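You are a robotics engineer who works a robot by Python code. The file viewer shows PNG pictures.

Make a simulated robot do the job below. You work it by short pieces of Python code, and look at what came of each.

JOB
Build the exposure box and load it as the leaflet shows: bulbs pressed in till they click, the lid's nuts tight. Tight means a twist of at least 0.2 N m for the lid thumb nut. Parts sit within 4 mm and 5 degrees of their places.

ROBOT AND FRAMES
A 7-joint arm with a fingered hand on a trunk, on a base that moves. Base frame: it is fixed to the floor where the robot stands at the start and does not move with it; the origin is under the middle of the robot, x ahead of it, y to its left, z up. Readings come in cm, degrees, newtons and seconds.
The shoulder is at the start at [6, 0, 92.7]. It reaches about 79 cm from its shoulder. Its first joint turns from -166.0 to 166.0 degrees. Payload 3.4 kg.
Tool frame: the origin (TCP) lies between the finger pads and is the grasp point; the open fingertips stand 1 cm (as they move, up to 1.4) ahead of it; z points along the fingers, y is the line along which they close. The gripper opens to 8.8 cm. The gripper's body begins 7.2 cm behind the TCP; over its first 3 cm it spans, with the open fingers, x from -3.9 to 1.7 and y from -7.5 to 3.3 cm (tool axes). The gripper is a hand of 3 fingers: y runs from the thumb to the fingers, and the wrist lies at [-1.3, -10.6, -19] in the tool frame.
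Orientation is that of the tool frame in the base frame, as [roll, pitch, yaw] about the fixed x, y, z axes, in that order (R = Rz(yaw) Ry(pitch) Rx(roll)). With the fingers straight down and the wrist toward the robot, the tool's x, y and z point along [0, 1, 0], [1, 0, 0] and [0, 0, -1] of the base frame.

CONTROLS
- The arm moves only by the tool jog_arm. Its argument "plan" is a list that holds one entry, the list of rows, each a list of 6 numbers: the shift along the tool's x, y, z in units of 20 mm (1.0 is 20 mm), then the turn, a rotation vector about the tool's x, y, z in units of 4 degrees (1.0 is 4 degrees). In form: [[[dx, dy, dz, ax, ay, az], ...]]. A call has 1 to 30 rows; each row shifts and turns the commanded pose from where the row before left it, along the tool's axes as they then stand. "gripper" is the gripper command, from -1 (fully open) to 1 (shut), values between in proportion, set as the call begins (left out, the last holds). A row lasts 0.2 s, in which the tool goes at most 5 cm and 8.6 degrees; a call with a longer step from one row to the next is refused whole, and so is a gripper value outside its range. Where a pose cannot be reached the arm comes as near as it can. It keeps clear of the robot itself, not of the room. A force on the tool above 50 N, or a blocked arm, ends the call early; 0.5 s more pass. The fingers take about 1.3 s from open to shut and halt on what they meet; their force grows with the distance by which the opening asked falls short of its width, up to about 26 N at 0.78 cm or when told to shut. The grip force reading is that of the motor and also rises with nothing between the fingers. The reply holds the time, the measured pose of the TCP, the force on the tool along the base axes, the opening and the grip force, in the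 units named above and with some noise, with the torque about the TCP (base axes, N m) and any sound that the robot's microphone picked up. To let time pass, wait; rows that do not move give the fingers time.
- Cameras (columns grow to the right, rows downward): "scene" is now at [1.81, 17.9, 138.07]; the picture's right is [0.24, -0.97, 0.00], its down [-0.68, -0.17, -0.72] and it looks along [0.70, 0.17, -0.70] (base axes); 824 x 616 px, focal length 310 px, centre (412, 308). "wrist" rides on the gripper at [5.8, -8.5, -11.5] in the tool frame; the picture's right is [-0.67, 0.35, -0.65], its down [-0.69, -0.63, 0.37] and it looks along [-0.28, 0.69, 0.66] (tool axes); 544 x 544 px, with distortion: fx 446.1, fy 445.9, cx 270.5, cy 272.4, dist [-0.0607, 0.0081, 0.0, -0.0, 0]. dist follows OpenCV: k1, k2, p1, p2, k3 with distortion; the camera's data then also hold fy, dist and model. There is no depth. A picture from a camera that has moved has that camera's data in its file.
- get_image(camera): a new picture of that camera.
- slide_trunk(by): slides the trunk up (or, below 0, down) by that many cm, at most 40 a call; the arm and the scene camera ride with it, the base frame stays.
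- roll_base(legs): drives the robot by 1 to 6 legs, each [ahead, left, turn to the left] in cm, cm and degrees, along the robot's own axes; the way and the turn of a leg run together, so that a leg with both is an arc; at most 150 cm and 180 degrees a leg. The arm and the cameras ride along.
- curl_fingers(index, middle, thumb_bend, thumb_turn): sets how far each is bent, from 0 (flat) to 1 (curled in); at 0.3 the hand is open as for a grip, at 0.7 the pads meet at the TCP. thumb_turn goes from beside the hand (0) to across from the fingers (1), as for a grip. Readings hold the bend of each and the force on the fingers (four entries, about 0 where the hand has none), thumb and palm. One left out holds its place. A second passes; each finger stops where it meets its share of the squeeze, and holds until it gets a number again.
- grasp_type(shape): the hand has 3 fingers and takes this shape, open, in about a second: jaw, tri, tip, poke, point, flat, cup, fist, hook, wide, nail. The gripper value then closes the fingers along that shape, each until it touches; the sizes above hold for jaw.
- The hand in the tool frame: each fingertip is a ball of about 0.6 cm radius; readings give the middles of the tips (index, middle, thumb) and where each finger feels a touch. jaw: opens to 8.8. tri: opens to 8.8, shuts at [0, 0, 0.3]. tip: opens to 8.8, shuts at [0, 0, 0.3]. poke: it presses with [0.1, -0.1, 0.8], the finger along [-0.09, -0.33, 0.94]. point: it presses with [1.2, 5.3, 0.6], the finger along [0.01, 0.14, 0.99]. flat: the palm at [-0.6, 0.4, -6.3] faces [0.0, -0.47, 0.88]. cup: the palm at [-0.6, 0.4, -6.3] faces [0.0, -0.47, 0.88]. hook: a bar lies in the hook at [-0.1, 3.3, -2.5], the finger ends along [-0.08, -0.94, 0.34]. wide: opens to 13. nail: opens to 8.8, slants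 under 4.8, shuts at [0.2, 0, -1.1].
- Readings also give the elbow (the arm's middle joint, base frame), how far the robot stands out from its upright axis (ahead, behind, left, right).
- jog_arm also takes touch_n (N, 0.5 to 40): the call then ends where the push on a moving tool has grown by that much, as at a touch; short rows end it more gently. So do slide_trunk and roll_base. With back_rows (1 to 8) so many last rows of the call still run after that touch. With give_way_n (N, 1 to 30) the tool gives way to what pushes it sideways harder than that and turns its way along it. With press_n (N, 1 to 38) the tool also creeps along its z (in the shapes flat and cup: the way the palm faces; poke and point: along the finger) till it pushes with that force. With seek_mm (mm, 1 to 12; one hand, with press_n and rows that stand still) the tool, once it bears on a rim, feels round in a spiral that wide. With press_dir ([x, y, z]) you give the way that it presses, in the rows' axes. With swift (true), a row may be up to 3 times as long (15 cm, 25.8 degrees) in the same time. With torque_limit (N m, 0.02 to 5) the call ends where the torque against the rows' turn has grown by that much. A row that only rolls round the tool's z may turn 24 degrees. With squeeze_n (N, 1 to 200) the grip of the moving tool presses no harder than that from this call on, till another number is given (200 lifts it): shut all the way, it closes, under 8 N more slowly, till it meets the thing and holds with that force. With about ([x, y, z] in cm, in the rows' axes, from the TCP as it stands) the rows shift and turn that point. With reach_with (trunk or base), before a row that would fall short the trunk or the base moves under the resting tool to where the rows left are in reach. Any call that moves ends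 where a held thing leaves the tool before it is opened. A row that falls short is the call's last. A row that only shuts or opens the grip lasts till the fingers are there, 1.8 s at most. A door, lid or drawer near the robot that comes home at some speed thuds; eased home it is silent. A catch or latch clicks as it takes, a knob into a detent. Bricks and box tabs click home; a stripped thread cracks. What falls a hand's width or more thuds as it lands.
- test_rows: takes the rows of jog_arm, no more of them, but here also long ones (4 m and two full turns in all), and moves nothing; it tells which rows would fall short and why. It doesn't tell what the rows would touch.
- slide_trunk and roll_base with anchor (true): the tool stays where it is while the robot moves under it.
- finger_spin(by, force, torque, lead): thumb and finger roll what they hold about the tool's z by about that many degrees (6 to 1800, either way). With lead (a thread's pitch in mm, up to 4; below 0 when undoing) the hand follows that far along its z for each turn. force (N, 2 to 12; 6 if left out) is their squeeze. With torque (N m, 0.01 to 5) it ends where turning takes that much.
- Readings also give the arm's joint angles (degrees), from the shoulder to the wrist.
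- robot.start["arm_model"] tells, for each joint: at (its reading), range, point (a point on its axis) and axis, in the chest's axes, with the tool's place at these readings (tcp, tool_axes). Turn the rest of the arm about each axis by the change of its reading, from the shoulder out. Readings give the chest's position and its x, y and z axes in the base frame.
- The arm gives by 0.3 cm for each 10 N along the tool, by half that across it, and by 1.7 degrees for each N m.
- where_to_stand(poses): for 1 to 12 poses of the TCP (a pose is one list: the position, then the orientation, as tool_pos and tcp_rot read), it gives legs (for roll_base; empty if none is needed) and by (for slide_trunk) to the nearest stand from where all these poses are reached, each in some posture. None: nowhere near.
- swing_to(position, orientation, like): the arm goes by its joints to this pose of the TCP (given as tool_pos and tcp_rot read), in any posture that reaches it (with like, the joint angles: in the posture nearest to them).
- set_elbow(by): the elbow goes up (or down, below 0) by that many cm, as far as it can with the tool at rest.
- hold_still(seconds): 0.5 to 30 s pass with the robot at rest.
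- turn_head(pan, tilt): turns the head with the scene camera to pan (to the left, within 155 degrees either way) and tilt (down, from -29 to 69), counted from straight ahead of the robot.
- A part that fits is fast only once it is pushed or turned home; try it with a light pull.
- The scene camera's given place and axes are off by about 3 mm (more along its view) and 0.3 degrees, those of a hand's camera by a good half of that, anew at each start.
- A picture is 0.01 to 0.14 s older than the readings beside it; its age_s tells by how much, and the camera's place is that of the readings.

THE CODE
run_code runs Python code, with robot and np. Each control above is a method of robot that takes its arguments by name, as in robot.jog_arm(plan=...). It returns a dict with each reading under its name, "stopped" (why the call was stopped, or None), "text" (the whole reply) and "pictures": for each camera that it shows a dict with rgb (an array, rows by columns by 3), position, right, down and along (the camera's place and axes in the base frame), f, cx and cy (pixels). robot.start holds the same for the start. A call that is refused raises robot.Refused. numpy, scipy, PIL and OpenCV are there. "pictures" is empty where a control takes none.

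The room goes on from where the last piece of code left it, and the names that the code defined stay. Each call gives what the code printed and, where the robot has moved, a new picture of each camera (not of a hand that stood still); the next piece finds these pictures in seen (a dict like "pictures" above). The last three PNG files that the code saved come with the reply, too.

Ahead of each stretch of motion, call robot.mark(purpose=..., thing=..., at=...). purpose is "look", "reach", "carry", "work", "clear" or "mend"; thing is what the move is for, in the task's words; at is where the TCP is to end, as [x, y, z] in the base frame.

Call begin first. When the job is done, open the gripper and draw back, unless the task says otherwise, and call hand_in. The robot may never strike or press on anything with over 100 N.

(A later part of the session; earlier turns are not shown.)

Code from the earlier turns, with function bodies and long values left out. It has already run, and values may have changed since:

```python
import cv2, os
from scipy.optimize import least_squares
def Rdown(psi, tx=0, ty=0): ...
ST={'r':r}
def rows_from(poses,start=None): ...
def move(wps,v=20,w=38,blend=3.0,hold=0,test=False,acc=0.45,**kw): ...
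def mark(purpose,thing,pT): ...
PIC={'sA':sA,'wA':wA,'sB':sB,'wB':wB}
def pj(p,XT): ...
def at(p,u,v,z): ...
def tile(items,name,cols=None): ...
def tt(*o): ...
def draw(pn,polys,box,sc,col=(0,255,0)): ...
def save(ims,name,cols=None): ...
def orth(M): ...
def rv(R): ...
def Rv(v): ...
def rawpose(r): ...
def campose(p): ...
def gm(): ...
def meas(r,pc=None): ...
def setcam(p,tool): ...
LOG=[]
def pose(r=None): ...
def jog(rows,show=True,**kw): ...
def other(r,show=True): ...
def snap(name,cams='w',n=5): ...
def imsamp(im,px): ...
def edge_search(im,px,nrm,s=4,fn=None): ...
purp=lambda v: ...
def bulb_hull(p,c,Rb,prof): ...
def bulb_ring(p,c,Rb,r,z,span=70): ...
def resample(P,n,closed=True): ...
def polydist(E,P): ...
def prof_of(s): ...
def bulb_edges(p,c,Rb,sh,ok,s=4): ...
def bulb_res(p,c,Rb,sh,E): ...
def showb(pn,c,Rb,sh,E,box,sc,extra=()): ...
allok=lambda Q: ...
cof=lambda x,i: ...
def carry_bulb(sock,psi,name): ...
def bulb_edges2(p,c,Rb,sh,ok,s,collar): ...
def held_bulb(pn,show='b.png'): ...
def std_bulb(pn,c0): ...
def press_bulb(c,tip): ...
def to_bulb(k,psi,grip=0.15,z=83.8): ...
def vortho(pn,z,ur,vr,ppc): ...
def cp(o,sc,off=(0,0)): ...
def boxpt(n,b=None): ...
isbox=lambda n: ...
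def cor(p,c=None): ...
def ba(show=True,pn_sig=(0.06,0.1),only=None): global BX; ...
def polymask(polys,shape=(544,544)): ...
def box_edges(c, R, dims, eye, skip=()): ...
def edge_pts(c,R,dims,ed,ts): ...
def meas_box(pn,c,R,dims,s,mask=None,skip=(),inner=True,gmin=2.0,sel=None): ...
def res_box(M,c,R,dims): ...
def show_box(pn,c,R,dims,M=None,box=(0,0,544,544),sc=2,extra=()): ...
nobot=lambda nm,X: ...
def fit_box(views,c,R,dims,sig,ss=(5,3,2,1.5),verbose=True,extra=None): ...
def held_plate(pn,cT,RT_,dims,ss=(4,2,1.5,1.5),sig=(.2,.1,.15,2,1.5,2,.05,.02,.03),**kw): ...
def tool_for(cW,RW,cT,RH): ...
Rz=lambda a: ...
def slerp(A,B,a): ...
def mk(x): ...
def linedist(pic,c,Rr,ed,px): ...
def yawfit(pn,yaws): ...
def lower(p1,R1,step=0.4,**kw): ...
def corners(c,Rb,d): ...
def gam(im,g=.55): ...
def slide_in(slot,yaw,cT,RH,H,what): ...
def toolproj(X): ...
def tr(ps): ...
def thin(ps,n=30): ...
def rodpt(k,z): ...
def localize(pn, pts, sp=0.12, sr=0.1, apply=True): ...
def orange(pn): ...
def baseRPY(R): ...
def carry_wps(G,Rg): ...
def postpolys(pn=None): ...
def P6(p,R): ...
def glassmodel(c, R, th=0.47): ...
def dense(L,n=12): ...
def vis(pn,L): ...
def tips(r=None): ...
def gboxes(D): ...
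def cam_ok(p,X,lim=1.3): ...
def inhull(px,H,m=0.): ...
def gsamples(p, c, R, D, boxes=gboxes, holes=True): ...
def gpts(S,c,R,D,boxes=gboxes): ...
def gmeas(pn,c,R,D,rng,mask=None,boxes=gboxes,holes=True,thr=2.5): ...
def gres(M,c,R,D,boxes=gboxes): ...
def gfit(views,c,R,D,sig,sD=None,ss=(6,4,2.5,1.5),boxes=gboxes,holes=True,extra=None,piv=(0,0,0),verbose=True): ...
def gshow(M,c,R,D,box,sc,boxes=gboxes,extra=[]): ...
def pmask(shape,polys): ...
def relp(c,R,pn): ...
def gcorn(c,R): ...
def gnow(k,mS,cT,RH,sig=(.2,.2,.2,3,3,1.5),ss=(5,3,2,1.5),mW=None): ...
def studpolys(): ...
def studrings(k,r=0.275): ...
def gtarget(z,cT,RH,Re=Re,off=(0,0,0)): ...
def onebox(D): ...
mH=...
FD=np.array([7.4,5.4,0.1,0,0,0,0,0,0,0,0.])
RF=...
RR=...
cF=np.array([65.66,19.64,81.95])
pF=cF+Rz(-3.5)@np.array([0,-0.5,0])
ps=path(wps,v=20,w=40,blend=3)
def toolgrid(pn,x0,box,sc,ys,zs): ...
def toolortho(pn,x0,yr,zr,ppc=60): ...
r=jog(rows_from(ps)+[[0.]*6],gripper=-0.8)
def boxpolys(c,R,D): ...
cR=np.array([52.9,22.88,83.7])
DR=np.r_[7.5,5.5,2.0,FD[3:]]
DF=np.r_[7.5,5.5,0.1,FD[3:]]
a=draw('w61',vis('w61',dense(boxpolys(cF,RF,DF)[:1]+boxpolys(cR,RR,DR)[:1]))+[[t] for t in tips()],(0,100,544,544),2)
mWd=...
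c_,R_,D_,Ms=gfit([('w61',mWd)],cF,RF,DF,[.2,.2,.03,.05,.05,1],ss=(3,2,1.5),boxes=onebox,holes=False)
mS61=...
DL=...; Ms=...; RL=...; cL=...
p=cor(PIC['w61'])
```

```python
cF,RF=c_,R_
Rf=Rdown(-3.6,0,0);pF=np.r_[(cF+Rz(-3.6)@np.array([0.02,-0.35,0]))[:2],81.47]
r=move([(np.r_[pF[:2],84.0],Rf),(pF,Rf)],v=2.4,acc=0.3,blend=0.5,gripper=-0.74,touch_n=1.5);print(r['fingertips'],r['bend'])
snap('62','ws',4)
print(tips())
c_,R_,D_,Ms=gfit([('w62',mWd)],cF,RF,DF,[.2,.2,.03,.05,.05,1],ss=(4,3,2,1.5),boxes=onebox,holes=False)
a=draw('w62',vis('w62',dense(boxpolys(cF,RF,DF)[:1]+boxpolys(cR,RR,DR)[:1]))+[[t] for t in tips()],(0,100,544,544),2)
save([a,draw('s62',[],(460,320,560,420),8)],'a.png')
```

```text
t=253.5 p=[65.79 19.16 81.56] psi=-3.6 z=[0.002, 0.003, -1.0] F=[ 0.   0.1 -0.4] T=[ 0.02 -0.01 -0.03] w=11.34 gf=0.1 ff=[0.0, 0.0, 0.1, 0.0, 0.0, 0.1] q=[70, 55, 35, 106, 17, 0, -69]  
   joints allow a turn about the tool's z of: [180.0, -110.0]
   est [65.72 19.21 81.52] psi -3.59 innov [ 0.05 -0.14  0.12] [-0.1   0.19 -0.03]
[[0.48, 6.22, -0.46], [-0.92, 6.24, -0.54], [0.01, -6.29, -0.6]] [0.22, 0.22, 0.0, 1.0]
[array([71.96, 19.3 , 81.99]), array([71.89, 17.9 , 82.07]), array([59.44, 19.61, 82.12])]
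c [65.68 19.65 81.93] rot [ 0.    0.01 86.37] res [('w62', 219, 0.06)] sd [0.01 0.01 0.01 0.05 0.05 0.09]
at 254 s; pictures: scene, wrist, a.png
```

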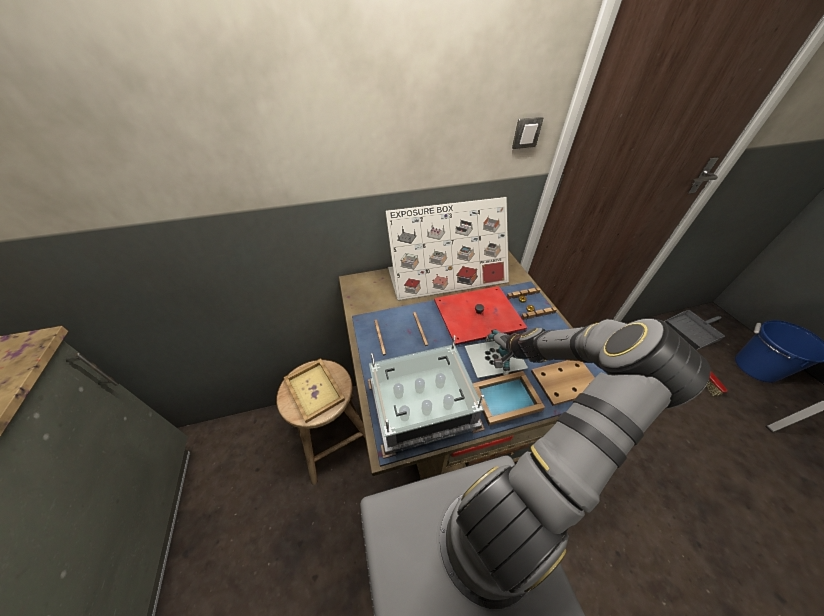

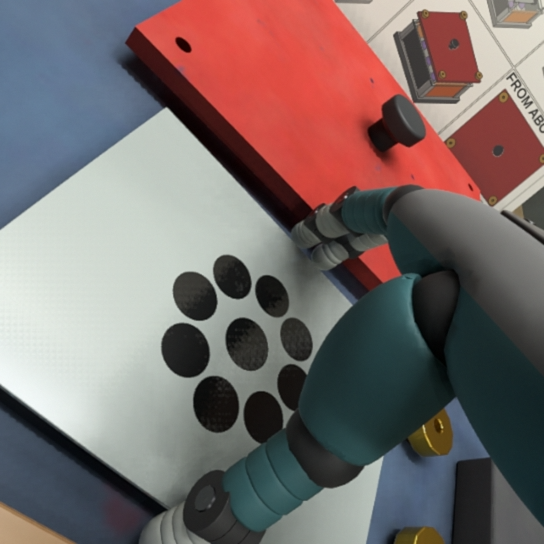

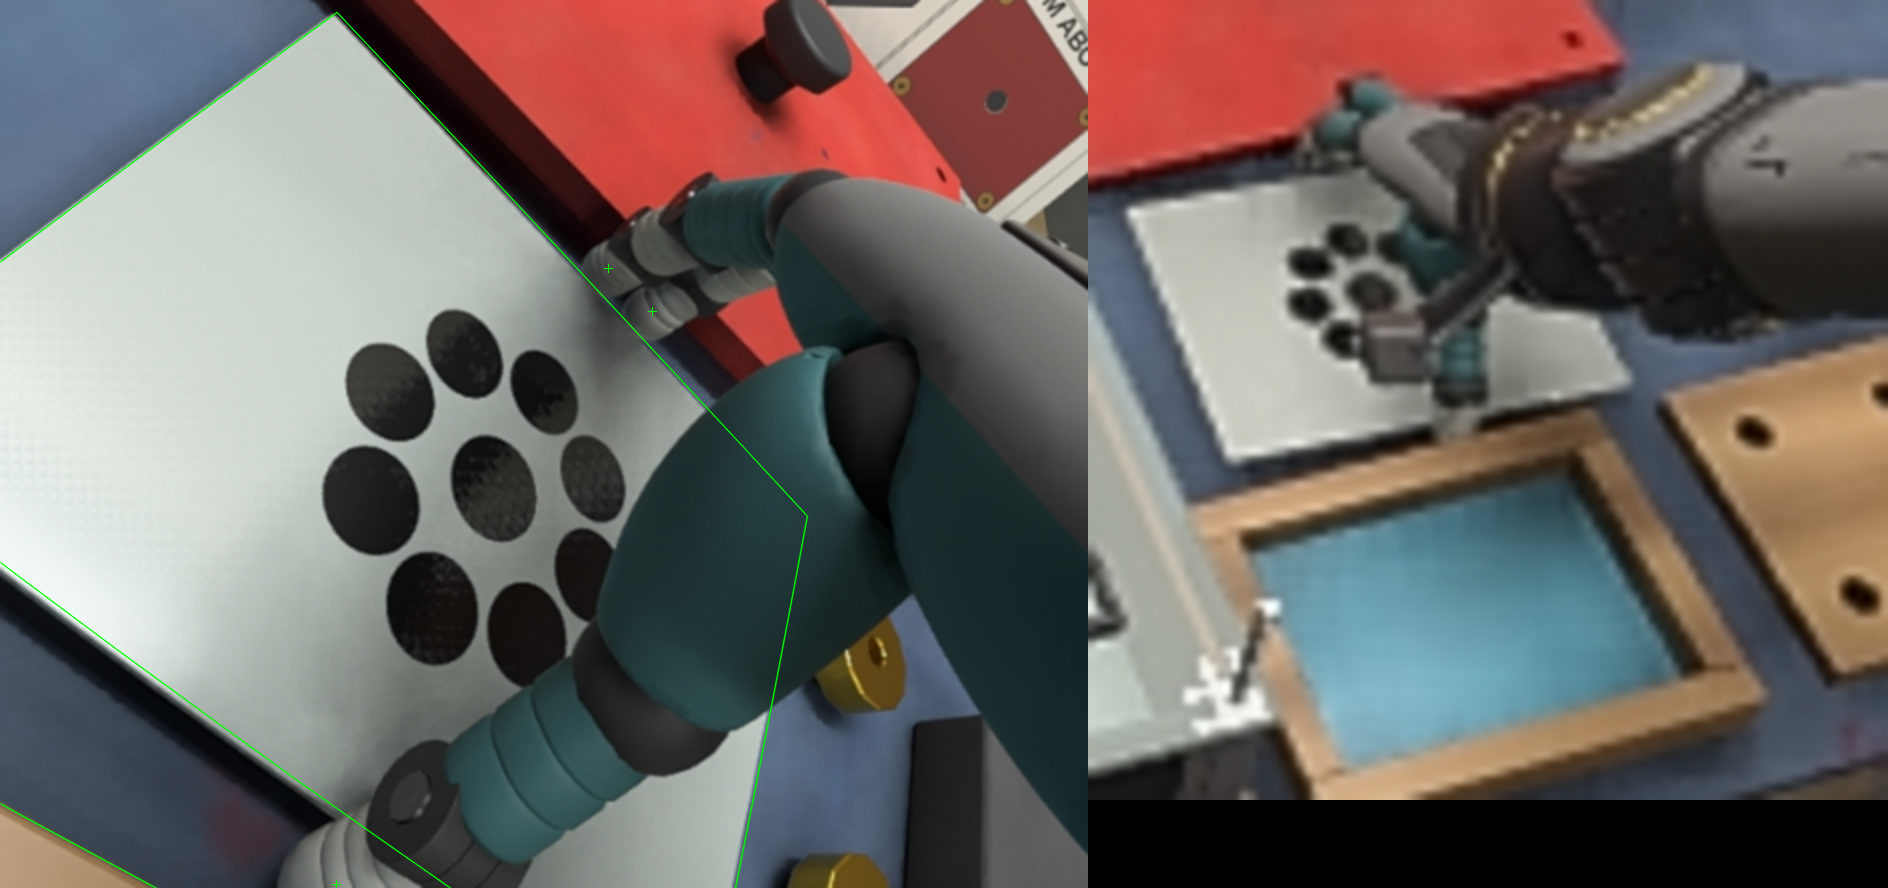

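```python
cF=c_
mark('work','film',pF)
r=jog([[0,0,0.06,0,0,0]]+[[0.]*6]*3,gripper=1,squeeze_n=5);print(r['fingertips'],r.get('touch'))
if min(r['finger forces'][0]+r['finger forces'][1],r['finger forces'][4])>1.5 and r['grip_width']>10:
    mark('carry','film',(57.6,44,90.8))
    p0,R0=pose();r=move([(p0+[0,0,3.2],R0)],v=4,acc=0.4,hold=1)
snap('63','ws',4)
```

```text
t=254.8 p=[65.63 19.11 81.55] psi=-3.6 z=[0.0, 0.003, -1.0] F=[0.1 0.1 2.7] T=[ 0.   -0.02  0.02] w=10.68 gf=4.8 ff=[4.4, 2.2, 0.0, 0.0, 7.2, 0.0] q=[70, 55, 35, 106, 17, 0, -69]  
   mean force: [0.02, -0.11, 2.37] | touch: [[0.52, 5.46, -0.49], [-0.9, 5.5, -0.26], [-0.02, -5.55, -0.47]] | joints allow a turn about the tool's z of: [180.0, -110.0]
   est [65.69 19.17 81.45] psi -3.58 innov [-0.09 -0.1   0.15] [ 0.01  0.11 -0.02]
[[0.47, 5.9, -0.28], [-0.86, 5.94, -0.18], [0.12, -5.97, -0.41]] [[0.52, 5.46, -0.49], [-0.9, 5.5, -0.26], [-0.02, -5.55, -0.47]]
t=256.3 p=[65.65 19.   83.08] psi=-3.6 z=[0.002, 0.003, -1.0] F=[ 0.3 -0.6  0.1] T=[ 0.01 -0.01  0.01] w=9.07 gf=0.1 ff=[0.1, 0.1, 0.1, 0.1, 0.0, 0.0] q=[70, 52, 35, 107, 18, 2, -67] 
   STOP: stopped in row 6: the held thing left the tool; the commanded pose is now the measured one 
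   joints allow a turn about the tool's z of: [190.0, -120.0] | stopped in row 6: the held thing left the tool; the commanded pose is now the measured one
   est [65.71 19.07 83.05] psi -3.61 innov [ 0.02 -0.11 -1.6 ] [-0.03  0.1   0.03]
at 257 s; pictures: scene, wrist
```

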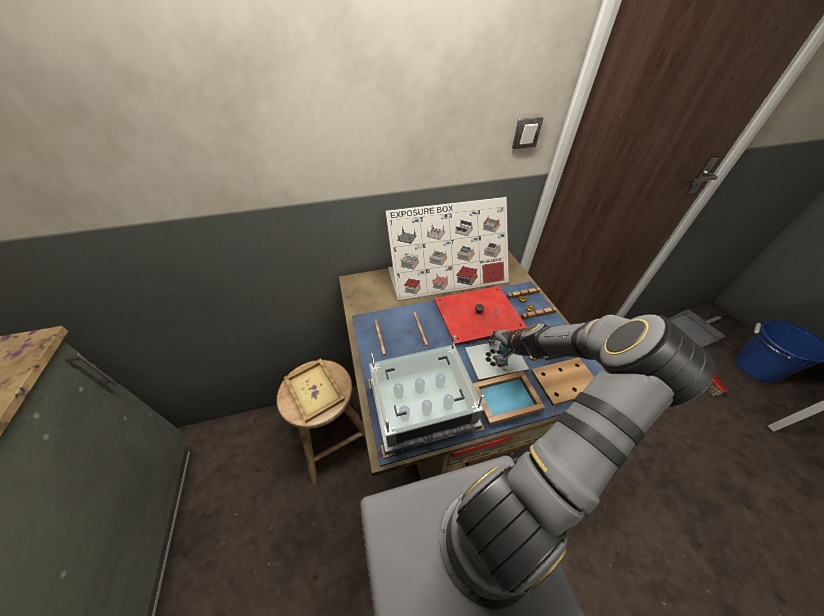

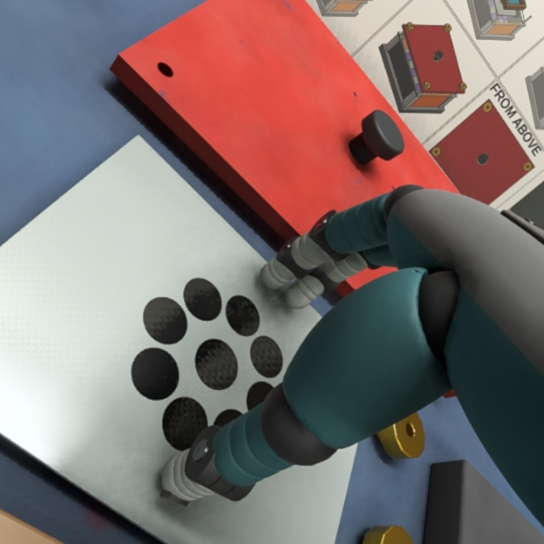

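```python
mJ=pmask((544,544),[[(152,500),(160,455),(200,425),(280,385),(300,335),(330,312),(280,312),(255,285),(265,255),(330,205),(400,180),(544,180),(544,544),(500,544),(445,400),(330,470),(250,505),(180,515)]])
c_,R_,D_,Ms=gfit([('w63',mJ)],cF,RF,DF,[.5,.5,.1,1,1,3],ss=(12,8,4,2,1.5),boxes=onebox,holes=False)
print(cF,rv(RF))
def toolpt(pn,px,x0):
    P=cor(PIC[pn]);pt,Rt=PIC[pn]['tool']
    so=least_squares(lambda a:(pj(P,pt+Rt@np.array([x0,a[0],a[1]])).ravel()-px),[0,0.]);return so.x
tile([('w62',(120,440,280,544),6),('w62',(280,170,400,280),6),('w63',(130,410,290,514),6),('w63',(245,200,365,310),6)],'a.png',2)
print(ST['r']['text'])
for k in LOG[-4:]: print(k['time'],k['fingertips'],k['bend'])
```

```text
c [65.45 19.53 81.89] rot [ 0.96  1.02 87.6 ] res [('w63', 161, 0.07)] sd [0.01 0.02 0.03 0.33 0.31 0.16] 
[65.68 19.65 81.93] [-0.01 -0.01 86.37]
time: 256.3
tool_pos: [58.43, 35.45, 83.08]
tcp_rot: [179.9, -0.2, 101.5]
contact_force: [0.4, -0.5, 0.1]
ft_torque: [0.01, -0.01, 0.01]
grip_width: 9.07
gripper_force: 0.1
shape: wide
bend: [0.29, 0.29, 0.22, 0.98]
finger forces: [0.1, 0.1, 0.1, 0.1, 0.0, 0.0]
fingertips: [[0.57, 5.16, 0.25], [-0.88, 5.18, 0.18], [0.01, -5.34, 0.05]]
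joint angles: [70.5, 51.6, 35.4, 106.8, 17.6, 1.7, -67.3]
elbow: [27.44, 31.35, 125.07]
joints allow a turn about the tool's z of: [190.0, -120.0]
trunk travel left (down, up): [-58.6, 0.4]
robot x, y, heading: [7.09, 47.1, 14.7]
stands out: [52.8, 26.7, 28.0, 29.8]
chest position: [7.45, 46.98, 111.24]
chest axes: [[0.967, 0.2549, 0.0002], [-0.2549, 0.967, 0.0003], [-0.0002, -0.0003, 1.0]]
head pan, tilt: [-15.0, 46.0]
stopped in row 6: the held thing left the tool; the commanded pose is now the measured one
251.2 [[0.53, 6.34, -0.71], [-0.89, 6.48, -0.49], [0.03, -6.48, -0.73]] [0.2, 0.21, 0.0, 1.0]
253.5 [[0.48, 6.22, -0.46], [-0.92, 6.24, -0.54], [0.01, -6.29, -0.6]] [0.22, 0.22, 0.0, 1.0]
254.8 [[0.47, 5.9, -0.28], [-0.86, 5.94, -0.18], [0.12, -5.97, -0.41]] [0.23, 0.24, 0.0, 1.0]
256.3 [[0.57, 5.16, 0.25], [-0.88, 5.18, 0.18], [0.01, -5.34, 0.05]] [0.29, 0.29, 0.22, 0.98]
at 257 s; pictures: a.png
```

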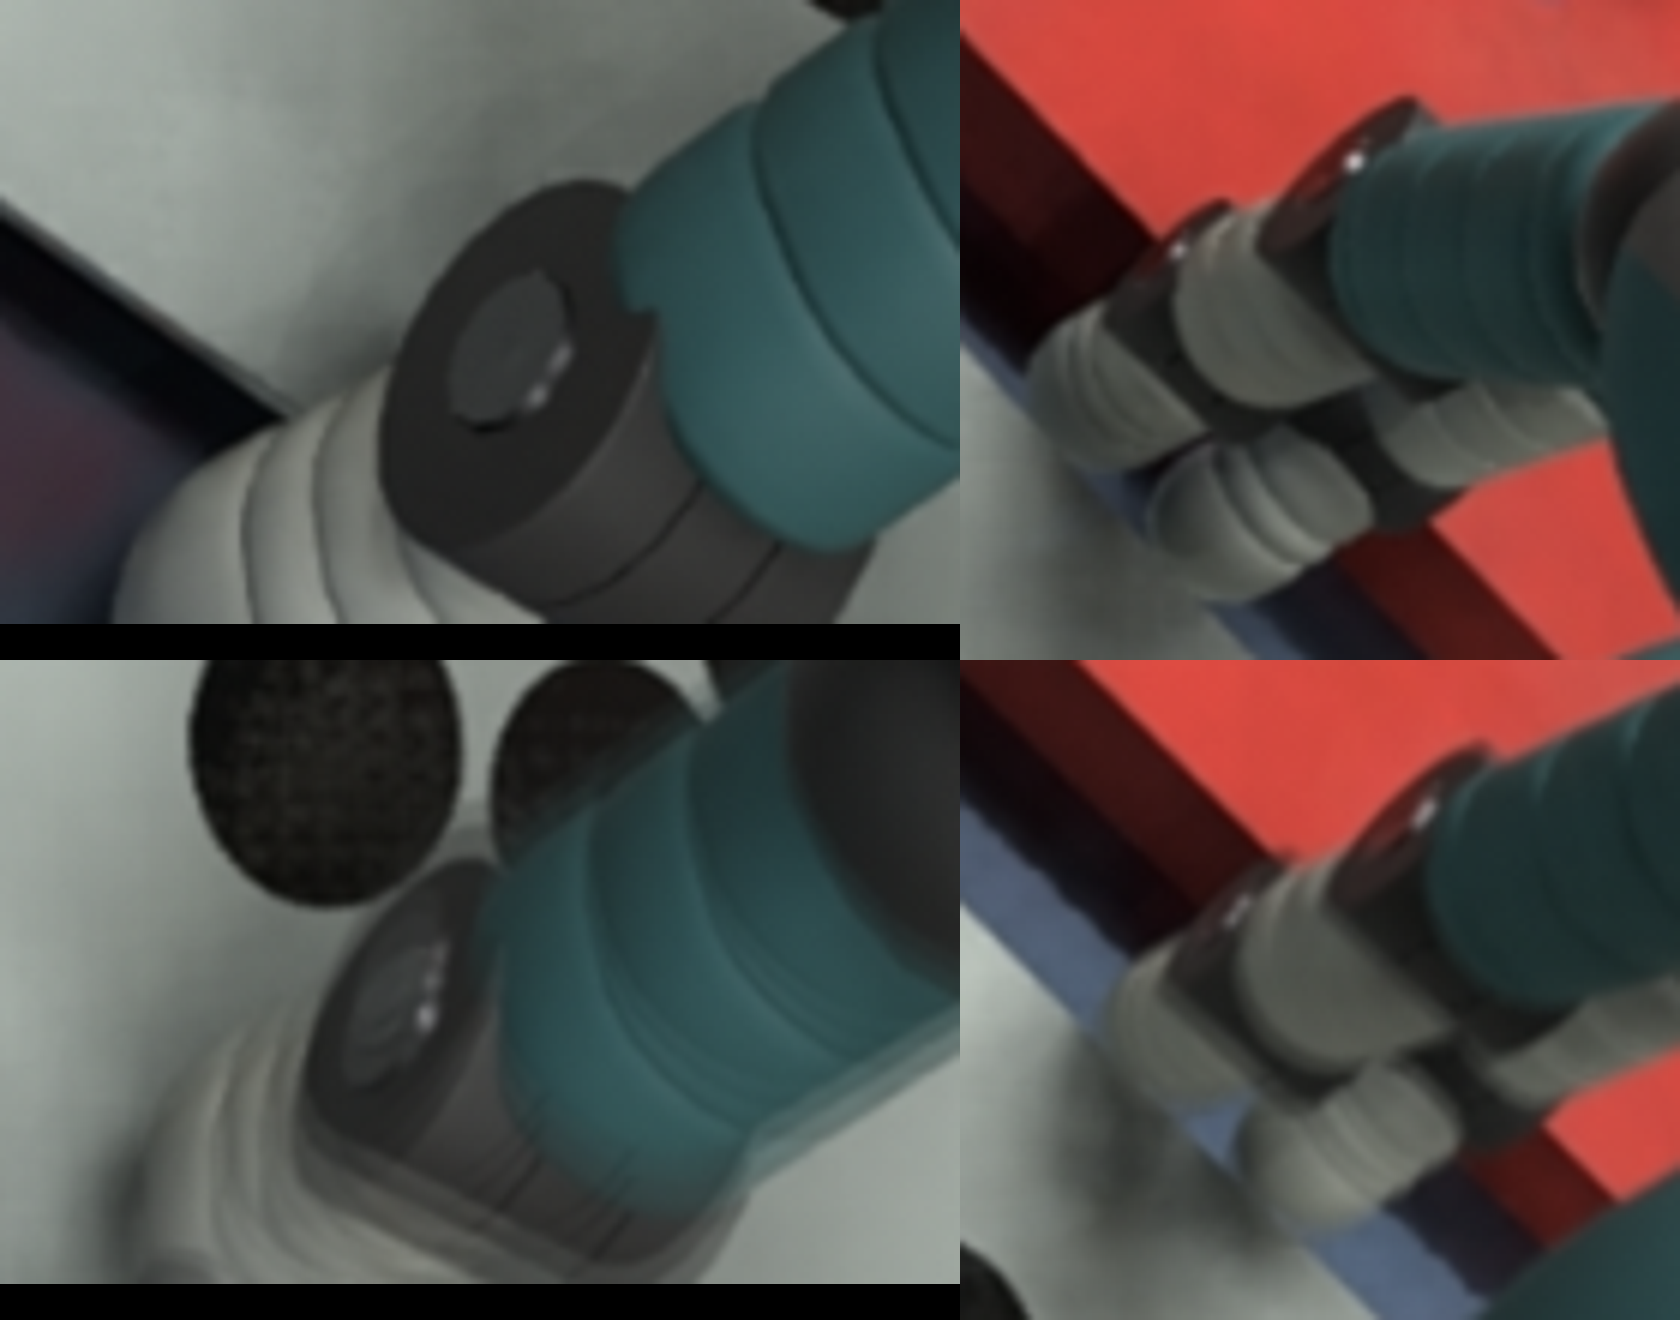

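```python
for x0 in (0.6,0.75,0.9): print('thumb IP',x0,toolpt('w62',(204.5,498),x0),toolpt('w60',(204,494),x0),'jaw8.8',toolpt('wB',(204,447),x0),'6.4',toolpt('w47',(208,444),x0))
for x0 in (1.0,1.15): print('idx DIP',x0,toolpt('w62',(317.5,209.5),x0),'PIP',toolpt('w62',(346,195),x0))
snap('64','ws',3)
c_,R_,D_,Ms=gfit([('w64',mH),('s64',pmask((616,824),[[(484,318),(720,290),(720,400),(525,372),(500,368),(484,345)]]))],c_,Rz(87.6),DF,[.3,.3,.05,.1,.1,2],ss=(6,4,2,1.5),boxes=onebox,holes=False)
save([gshow(Ms[0],c_,R_,DF,(0,0,544,544),1.7,onebox),draw('wB',[],(100,180,400,544),2.5)],'a.png')
```

```text
thumb IP 0.6 [-5.55 -2.38] [-5.45 -2.28] jaw8.8 [-4.14 -1.28] 6.4 [-4.07 -1.37]
thumb IP 0.75 [-5.63 -2.64] [-5.54 -2.55] jaw8.8 [-4.27 -1.58] 6.4 [-4.2  -1.66]
thumb IP 0.9 [-5.72 -2.91] [-5.63 -2.82] jaw8.8 [-4.4  -1.87] 6.4 [-4.33 -1.96]
idx DIP 1.0 [ 6.45 -1.66] PIP [ 6.08 -3.3 ]
idx DIP 1.15 [ 5.98 -1.97] PIP [ 5.63 -3.56]
c [65.27 19.52 81.93] rot [-0.03  0.   87.39] res [('w64', 189, 0.06), ('s64', 61, 0.22)] sd [0.01 0.01 0.01 0.09 0.08 0.12]
at 259 s; pictures: a.png
```

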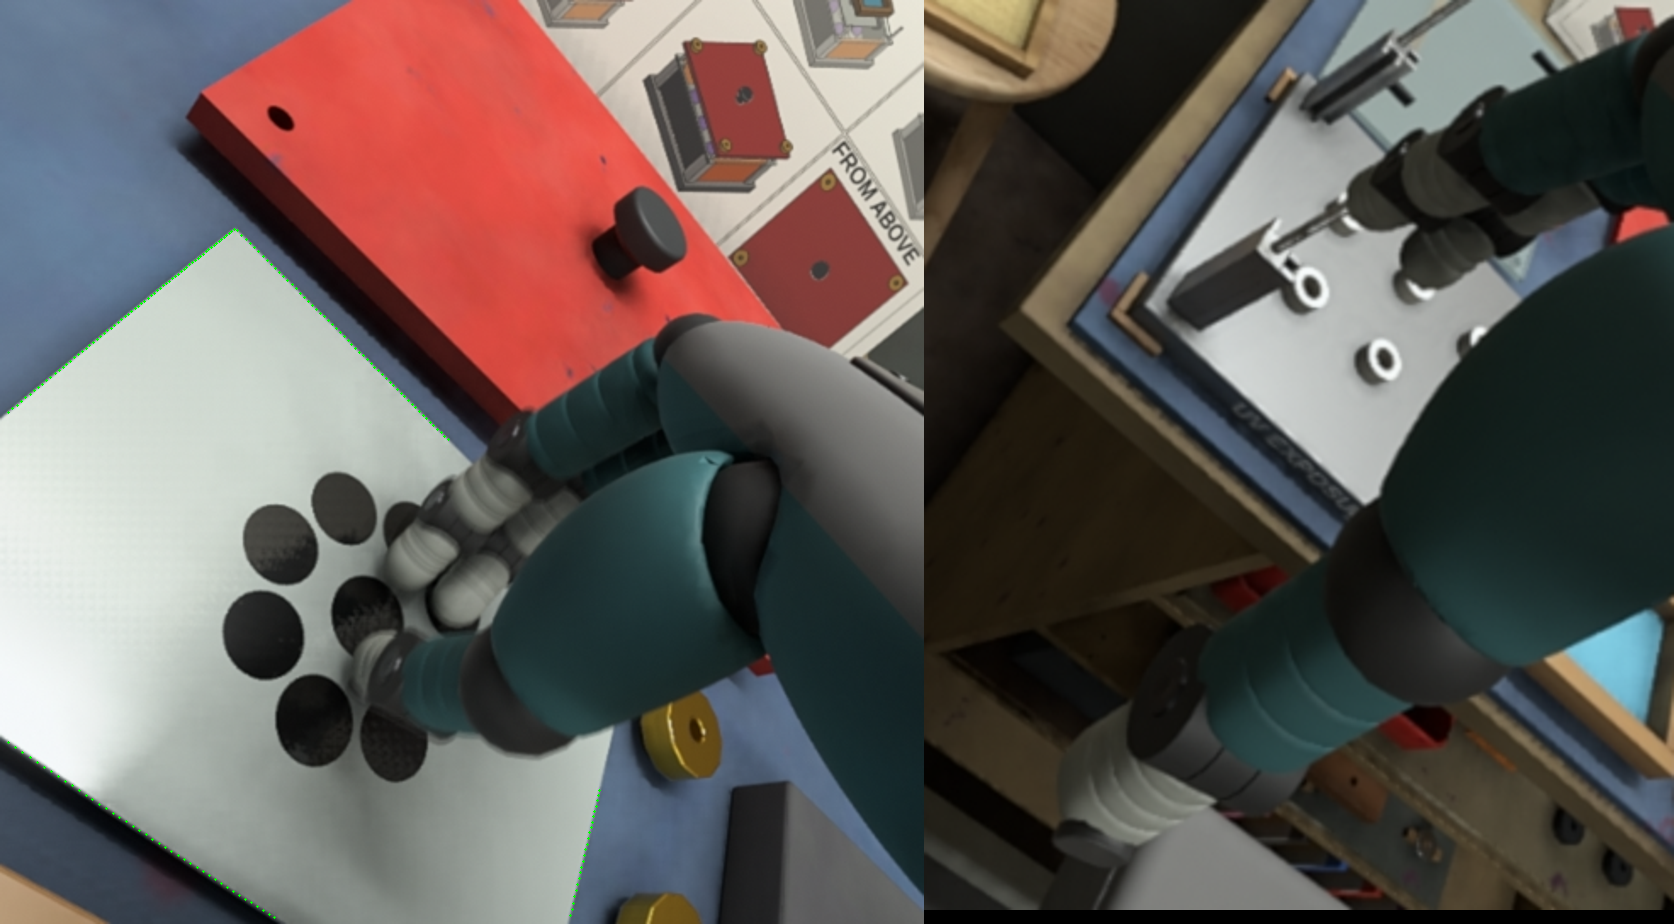

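```python
cF,RF=c_,Rz(87.39)
mark('mend','film',(66.2,19.1,82.9))
p0,R0=pose()
r=jog([[0,0,0.06,0,0,0]]*2+[[0.]*6]*2);print(r['fingertips'],r.get('touch'),r.get('mean force'))
```

```text
t=260.2 p=[65.65 19.15 82.92] psi=-3.6 z=[0.0, 0.003, -1.0] F=[-1.2 -1.1  3. ] T=[0.03 0.05 0.  ] w=0.01 gf=5.0 ff=[0.0, 0.0, 0.1, 0.0, 7.5, 0.1] q=[70, 52, 35, 107, 18, 2, -67]  
   mean force: [-0.96, -0.17, 3.46] | touch: [-, -, [0.15, -0.39, 0.62]] | joints allow a turn about the tool's z of: [180.0, -120.0]
   est [65.68 19.09 82.89] psi -3.64 innov [-0.06  0.05  0.16] [ 0.02 -0.07  0.04]
[[0.47, 0.15, 0.23], [-0.97, 0.08, 0.3], [0.0, -0.49, 0.13]] [None, None, [0.15, -0.39, 0.62]] [-0.96, -0.17, 3.46]
at 260 s; pictures: scene, wrist
```

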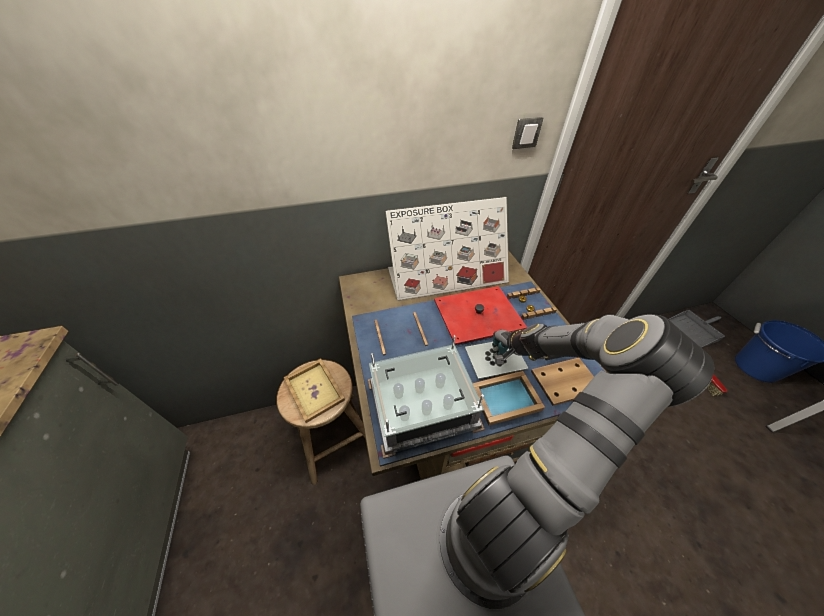

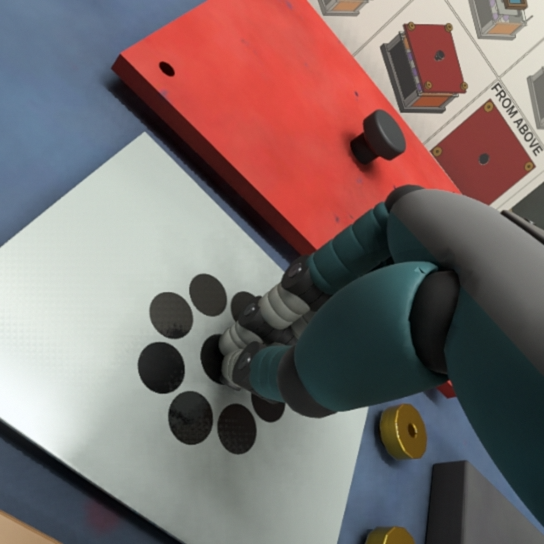

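```python
snap('65','ws',3)
mSh=pmask((544,544),[[(215,375),(217,335),(280,265),(400,180),(544,180),(544,544),(500,544),(445,400),(310,425),(235,400)]])
mSF=pmask((616,824),[[(484,318),(720,290),(720,400),(525,372),(500,368),(484,345)]])
c_,R_,D_,Ms=gfit([('w65',mSh),('s65',mSF)],cF,RF,DF,[.5,.5,.3,2,2,2],ss=(9,6,4,2,1.5),boxes=onebox,holes=False)
save([gshow(Ms[0],c_,R_,DF,(0,0,544,544),1.7,onebox),draw('w65',[],(180,290,320,430),6.5)],'a.png')
print(ST['r']['text'])
```

```text
c [65.48 19.49 81.86] rot [-0.34 -0.   86.99] res [('w65', 220, 0.07), ('s65', 60, 0.16)] sd [0.01 0.01 0.02 0.26 0.23 0.12] 
time: 260.2
tool_pos: [58.39, 35.59, 82.92]
tcp_rot: [-180.0, -0.2, 101.5]
contact_force: [-0.9, -1.4, 3.0]
mean force: [-0.96, -0.17, 3.46]
ft_torque: [0.02, 0.06, 0.0]
grip_width: 0.01
gripper_force: 5.0
shape: wide
bend: [0.7, 0.71, 0.7, 1.0]
finger forces: [0.0, 0.0, 0.1, 0.0, 7.5, 0.1]
fingertips: [[0.47, 0.15, 0.23], [-0.97, 0.08, 0.3], [0.0, -0.49, 0.13]]
touch: [-, -, [0.15, -0.39, 0.62]]
joint angles: [70.4, 51.8, 35.3, 106.7, 17.6, 1.5, -67.2]
elbow: [27.5, 31.36, 125.02]
joints allow a turn about the tool's z of: [180.0, -120.0]
trunk travel left (down, up): [-58.6, 0.4]
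robot x, y, heading: [7.09, 47.09, 14.7]
stands out: [50.0, 26.7, 28.0, 29.8]
chest position: [7.4, 47.0, 111.24]
chest axes: [[0.967, 0.2548, 0.0006], [-0.2548, 0.967, 0.0], [-0.0006, -0.0002, 1.0]]
head pan, tilt: [-15.0, 46.0]
at 260 s; pictures: a.png
```

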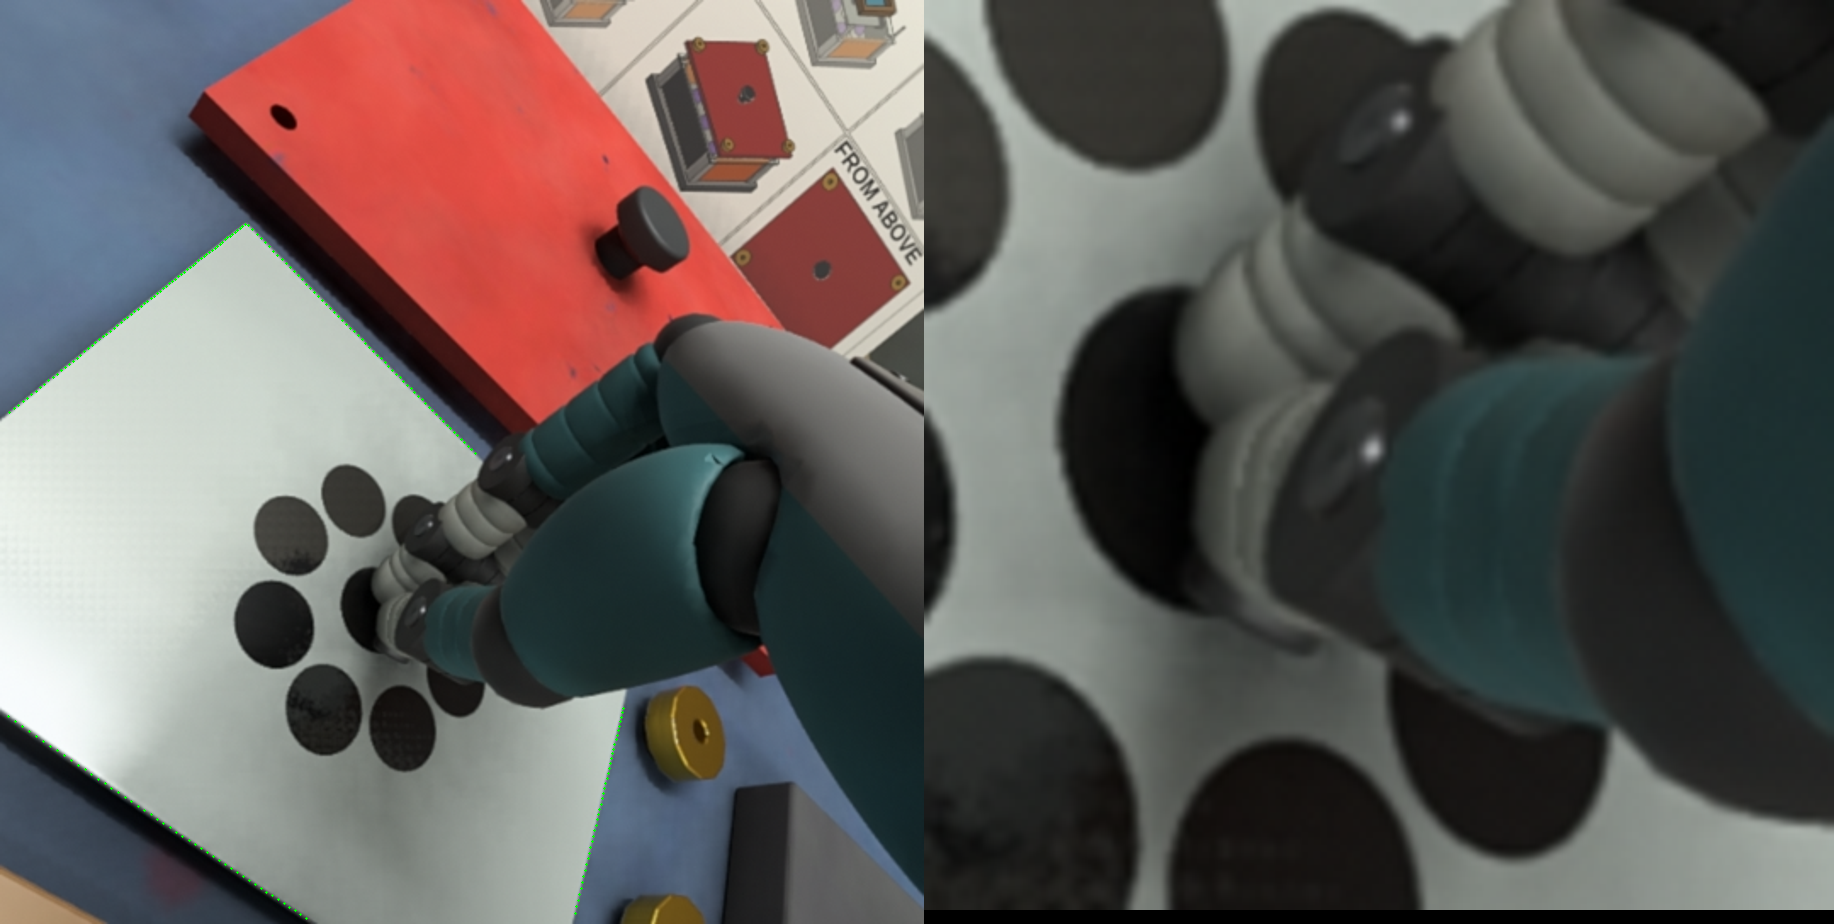

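```python
cF,RF=c_,Rz(87.0)
p0,R0=pose()
r=jog([[0,0.08,0,0,0,0]]*2+[[0,0,-0.3,0,0,0]]*2)
r=jog([[0,0,-0.1,0,0,0]]+[[0.]*6]*7,gripper=-0.735)
print(r['fingertips'])
snap('66','ws',3)
c_,R_,D_,Ms=gfit([('w66',mWd),('s66',mSF)],cF,RF,DF,[.5,.5,.05,.1,.1,2],ss=(9,6,4,2,1.5),boxes=onebox,holes=False)
```

```text
t=261.7 p=[65.92 19.14 84.07] psi=-3.7 z=[0.002, 0.003, -1.0] F=[-0.   0.6  0.3] T=[0.02 0.   0.  ] w=0.01 gf=4.5 ff=[0.0, 0.0, 0.1, 0.0, 0.0, 0.0] q=[70, 50, 35, 107, 18, 3, -66]  
   joints allow a turn about the tool's z of: [180.0, -110.0]
   est [65.97 19.09 84.07] psi -3.63 innov [-0.06  0.06 -0.07] [-0.06  0.02 -0.02]
t=263.3 p=[65.9  19.18 84.08] psi=-3.6 z=[0.002, 0.003, -1.0] F=[-0.5 -0.2  0.9] T=[0.   0.01 0.01] w=11.30 gf=0.2 ff=[0.0, 0.0, 0.1, 0.0, 0.1, 0.1] q=[70, 50, 35, 107, 18, 3, -66]  
   mean force: [-0.14, -0.17, 0.04] | joints allow a turn about the tool's z of: [180.0, -120.0]
   est [65.94 19.1  84.22] psi -3.62 innov [-0.12  0.03 -0.16] [-0.   -0.01 -0.05]
[[0.51, 6.2, -0.62], [-0.96, 6.15, -0.37], [0.08, -6.25, -0.62]]
c [65.73 19.55 81.96] rot [-0.06 -0.04 87.  ] res [('w66', 199, 0.09), ('s66', 58, 0.23)] sd [0.01 0.01 0.02 0.09 0.09 0.12]
at 263 s; pictures: scene, wrist
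```

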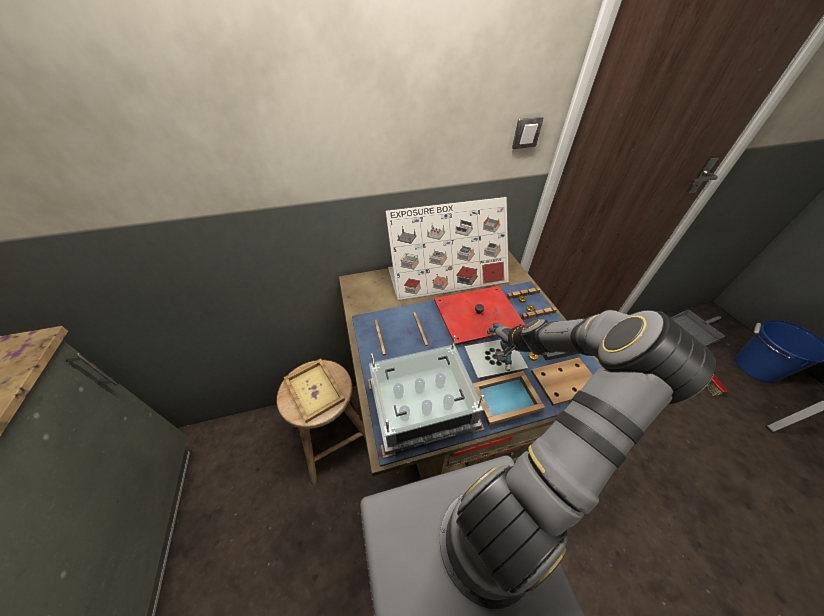

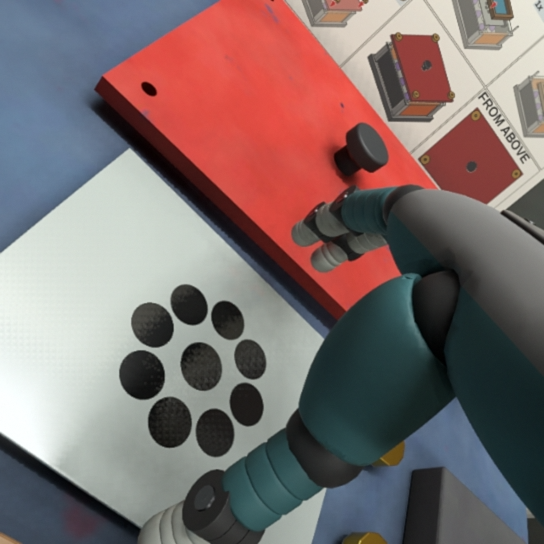

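```python
cF,RF=c_,Rz(87.0)
Rf=Rdown(-3.0,0,0);pF=np.array([65.72,19.55,81.28])
mark('mend','film',pF)
r=move([(np.r_[pF[:2],83.5],Rf),(pF,Rf)],v=2.4,acc=0.3,blend=0.5,touch_n=1.5)
def filmnow(k,c0,R0_,mS=mSF,mW=None,sig=(.3,.3,.3,3,3,2),ss=(6,4,2,1.5)):
    snap(k,'ws',2)
    c,R,D,Ms=gfit([('w'+k,mWd if mW is None else mW)]+([('s'+k,mS)] if mS is not None else []),c0,R0_,DF,sig,ss=ss,boxes=onebox,holes=False)
    cT,RH=relp(c,R,'w'+k);print('   in hand',cT,'normal',RH[:,2],'tips',ST['r']['fingertips']);return c,R,cT,RH,Ms
if not r['stopped']:
    r=jog([[0.]*6]*4,gripper=1,squeeze_n=2.5)
    c,R,cT,RH,Ms=filmnow('67',cF,RF)
    r=jog([[0,0,-0.1,0,0,0]]*2+[[0.]*6]*2)
    c,R,cT,RH,Ms=filmnow('68',c+[0,0,.2],R)
    save([draw('w67',[],(120,180,400,544),2.5),draw('w68',[],(120,180,400,544),2.5)],'a.png')
```

```text
t=265.8 p=[65.91 19.57 81.28] psi=-3.0 z=[0.004, 0.003, -1.0] F=[-1.6  0.3  1.1] T=[-0.05 -0.09 -0.04] w=11.31 gf=0.1 ff=[0.0, 1.3, 0.0, 0.1, 0.3, 0.0] q=[70, 55, 36, 106, 16, 0, -68] 
   STOP: stopped in row 8: the force on the tool changed by as much as was asked; the commanded pose now lies on the row's line, as far along as the tool got 
   touch: [-, [-0.9, 7.11, -1.37], -] | joints allow a turn about the tool's z of: [180.0, -110.0] | stopped in row 8: the force on the tool changed by as much as was asked; the commanded pose now lies on the row's line, as far along as the tool got
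   est [65.87 19.61 81.32] psi -3.01 innov [0.15 0.06 0.04] [-0.25  0.22  0.01]
at 266 s; pictures: scene, wrist
```

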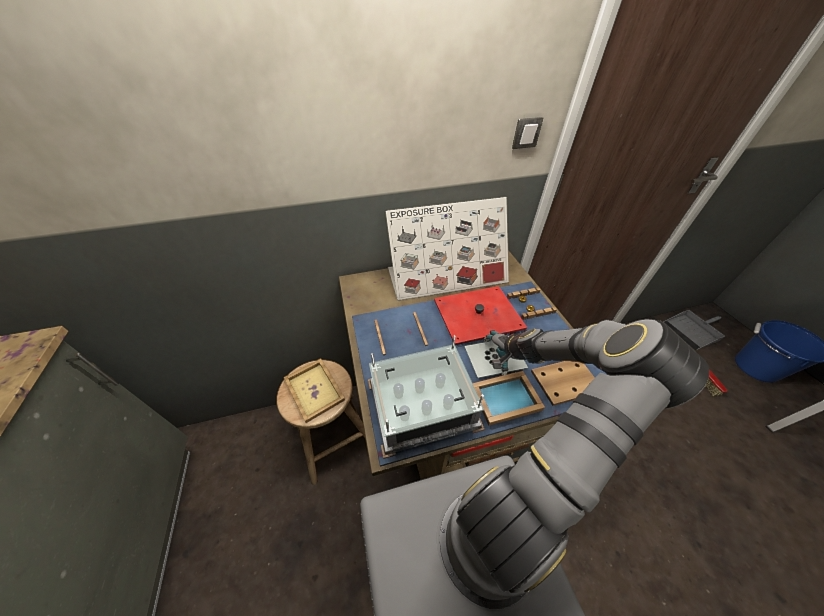

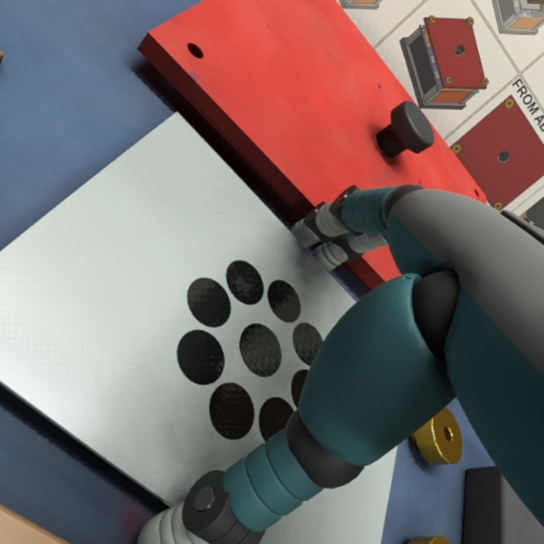

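```python
r=jog([[0,-0.075,0,0,0,0]]+[[0.]*6]*4,gripper=1,squeeze_n=2.5)
c,R,cT,RH,Ms=filmnow('67',cF,RF)
r=jog([[0,0,-0.1,0,0,0]]*2+[[0.]*6]*2)
c,R,cT,RH,Ms=filmnow('68',c+[0,0,.2],R)
save([draw('w67',[],(120,180,400,544),2.5),draw('w68',[],(120,180,400,544),2.5)],'a.png')
```

```text
t=267.0 p=[65.62 19.66 81.38] psi=-3.0 z=[0.002, 0.003, -1.0] F=[ 0.1 -0.2  1.1] T=[-0.01 -0.02 -0.02] w=10.76 gf=3.0 ff=[2.2, 2.1, 0.0, 0.0, 3.6, 0.0] q=[70, 55, 36, 106, 16, 0, -68]  
   mean force: [0.36, -0.07, 1.27] | touch: [[0.52, 5.57, -0.59], [-0.87, 5.63, -0.1], [-0.01, -5.48, -0.62]] | joints allow a turn about the tool's z of: [180.0, -120.0]
   est [65.7  19.64 81.37] psi -3.01 innov [-0.04  0.03  0.12] [ 0.12 -0.04 -0.  ]
c [65.67 19.66 81.89] rot [-0.09 -0.12 87.27] res [('w67', 221, 0.05), ('s67', 58, 0.11)] sd [0.01 0.01 0.02 0.21 0.19 0.11] 
   in hand [ 0.02 -0.03 -0.51] normal [ 0.  0. -1.] tips [[0.51, 6.02, -0.34], [-0.93, 5.91, -0.23], [0.02, -6.14, -0.37]]
t=268.2 p=[65.67 19.54 81.79] psi=-3.0 z=[0.002, 0.003, -1.0] F=[ 0.5  0.4 -0.7] T=[-0.   -0.01 -0.03] w=10.72 gf=2.8 ff=[1.8, 1.4, 0.0, 0.1, 3.2, 0.0] q=[70, 54, 36, 106, 16, 0, -68]  
   mean force: [0.07, -0.09, -0.13] | touch: [[0.49, 5.43, -0.5], [-0.91, 5.55, -0.38], [0.0, -5.57, -0.54]] | joints allow a turn about the tool's z of: [190.0, -120.0]
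   est [65.69 19.63 81.77] psi -3.01 innov [-0.03 -0.   -0.02] [0.08 0.   0.02]
c [65.65 19.64 82.22] rot [-1.77  0.91 87.45] res [('w68', 220, 0.06), ('s68', 58, 0.13)] sd [0.01 0.01 0.02 0.21 0.2  0.11] 
   in hand [ 0.01 -0.05 -0.45] normal [ 0.03 -0.01 -1.  ] tips [[0.51, 6.02, -0.34], [-0.93, 5.91, -0.23], [0.02, -6.14, -0.37]]
at 268 s; pictures: scene, wrist, a.png
```

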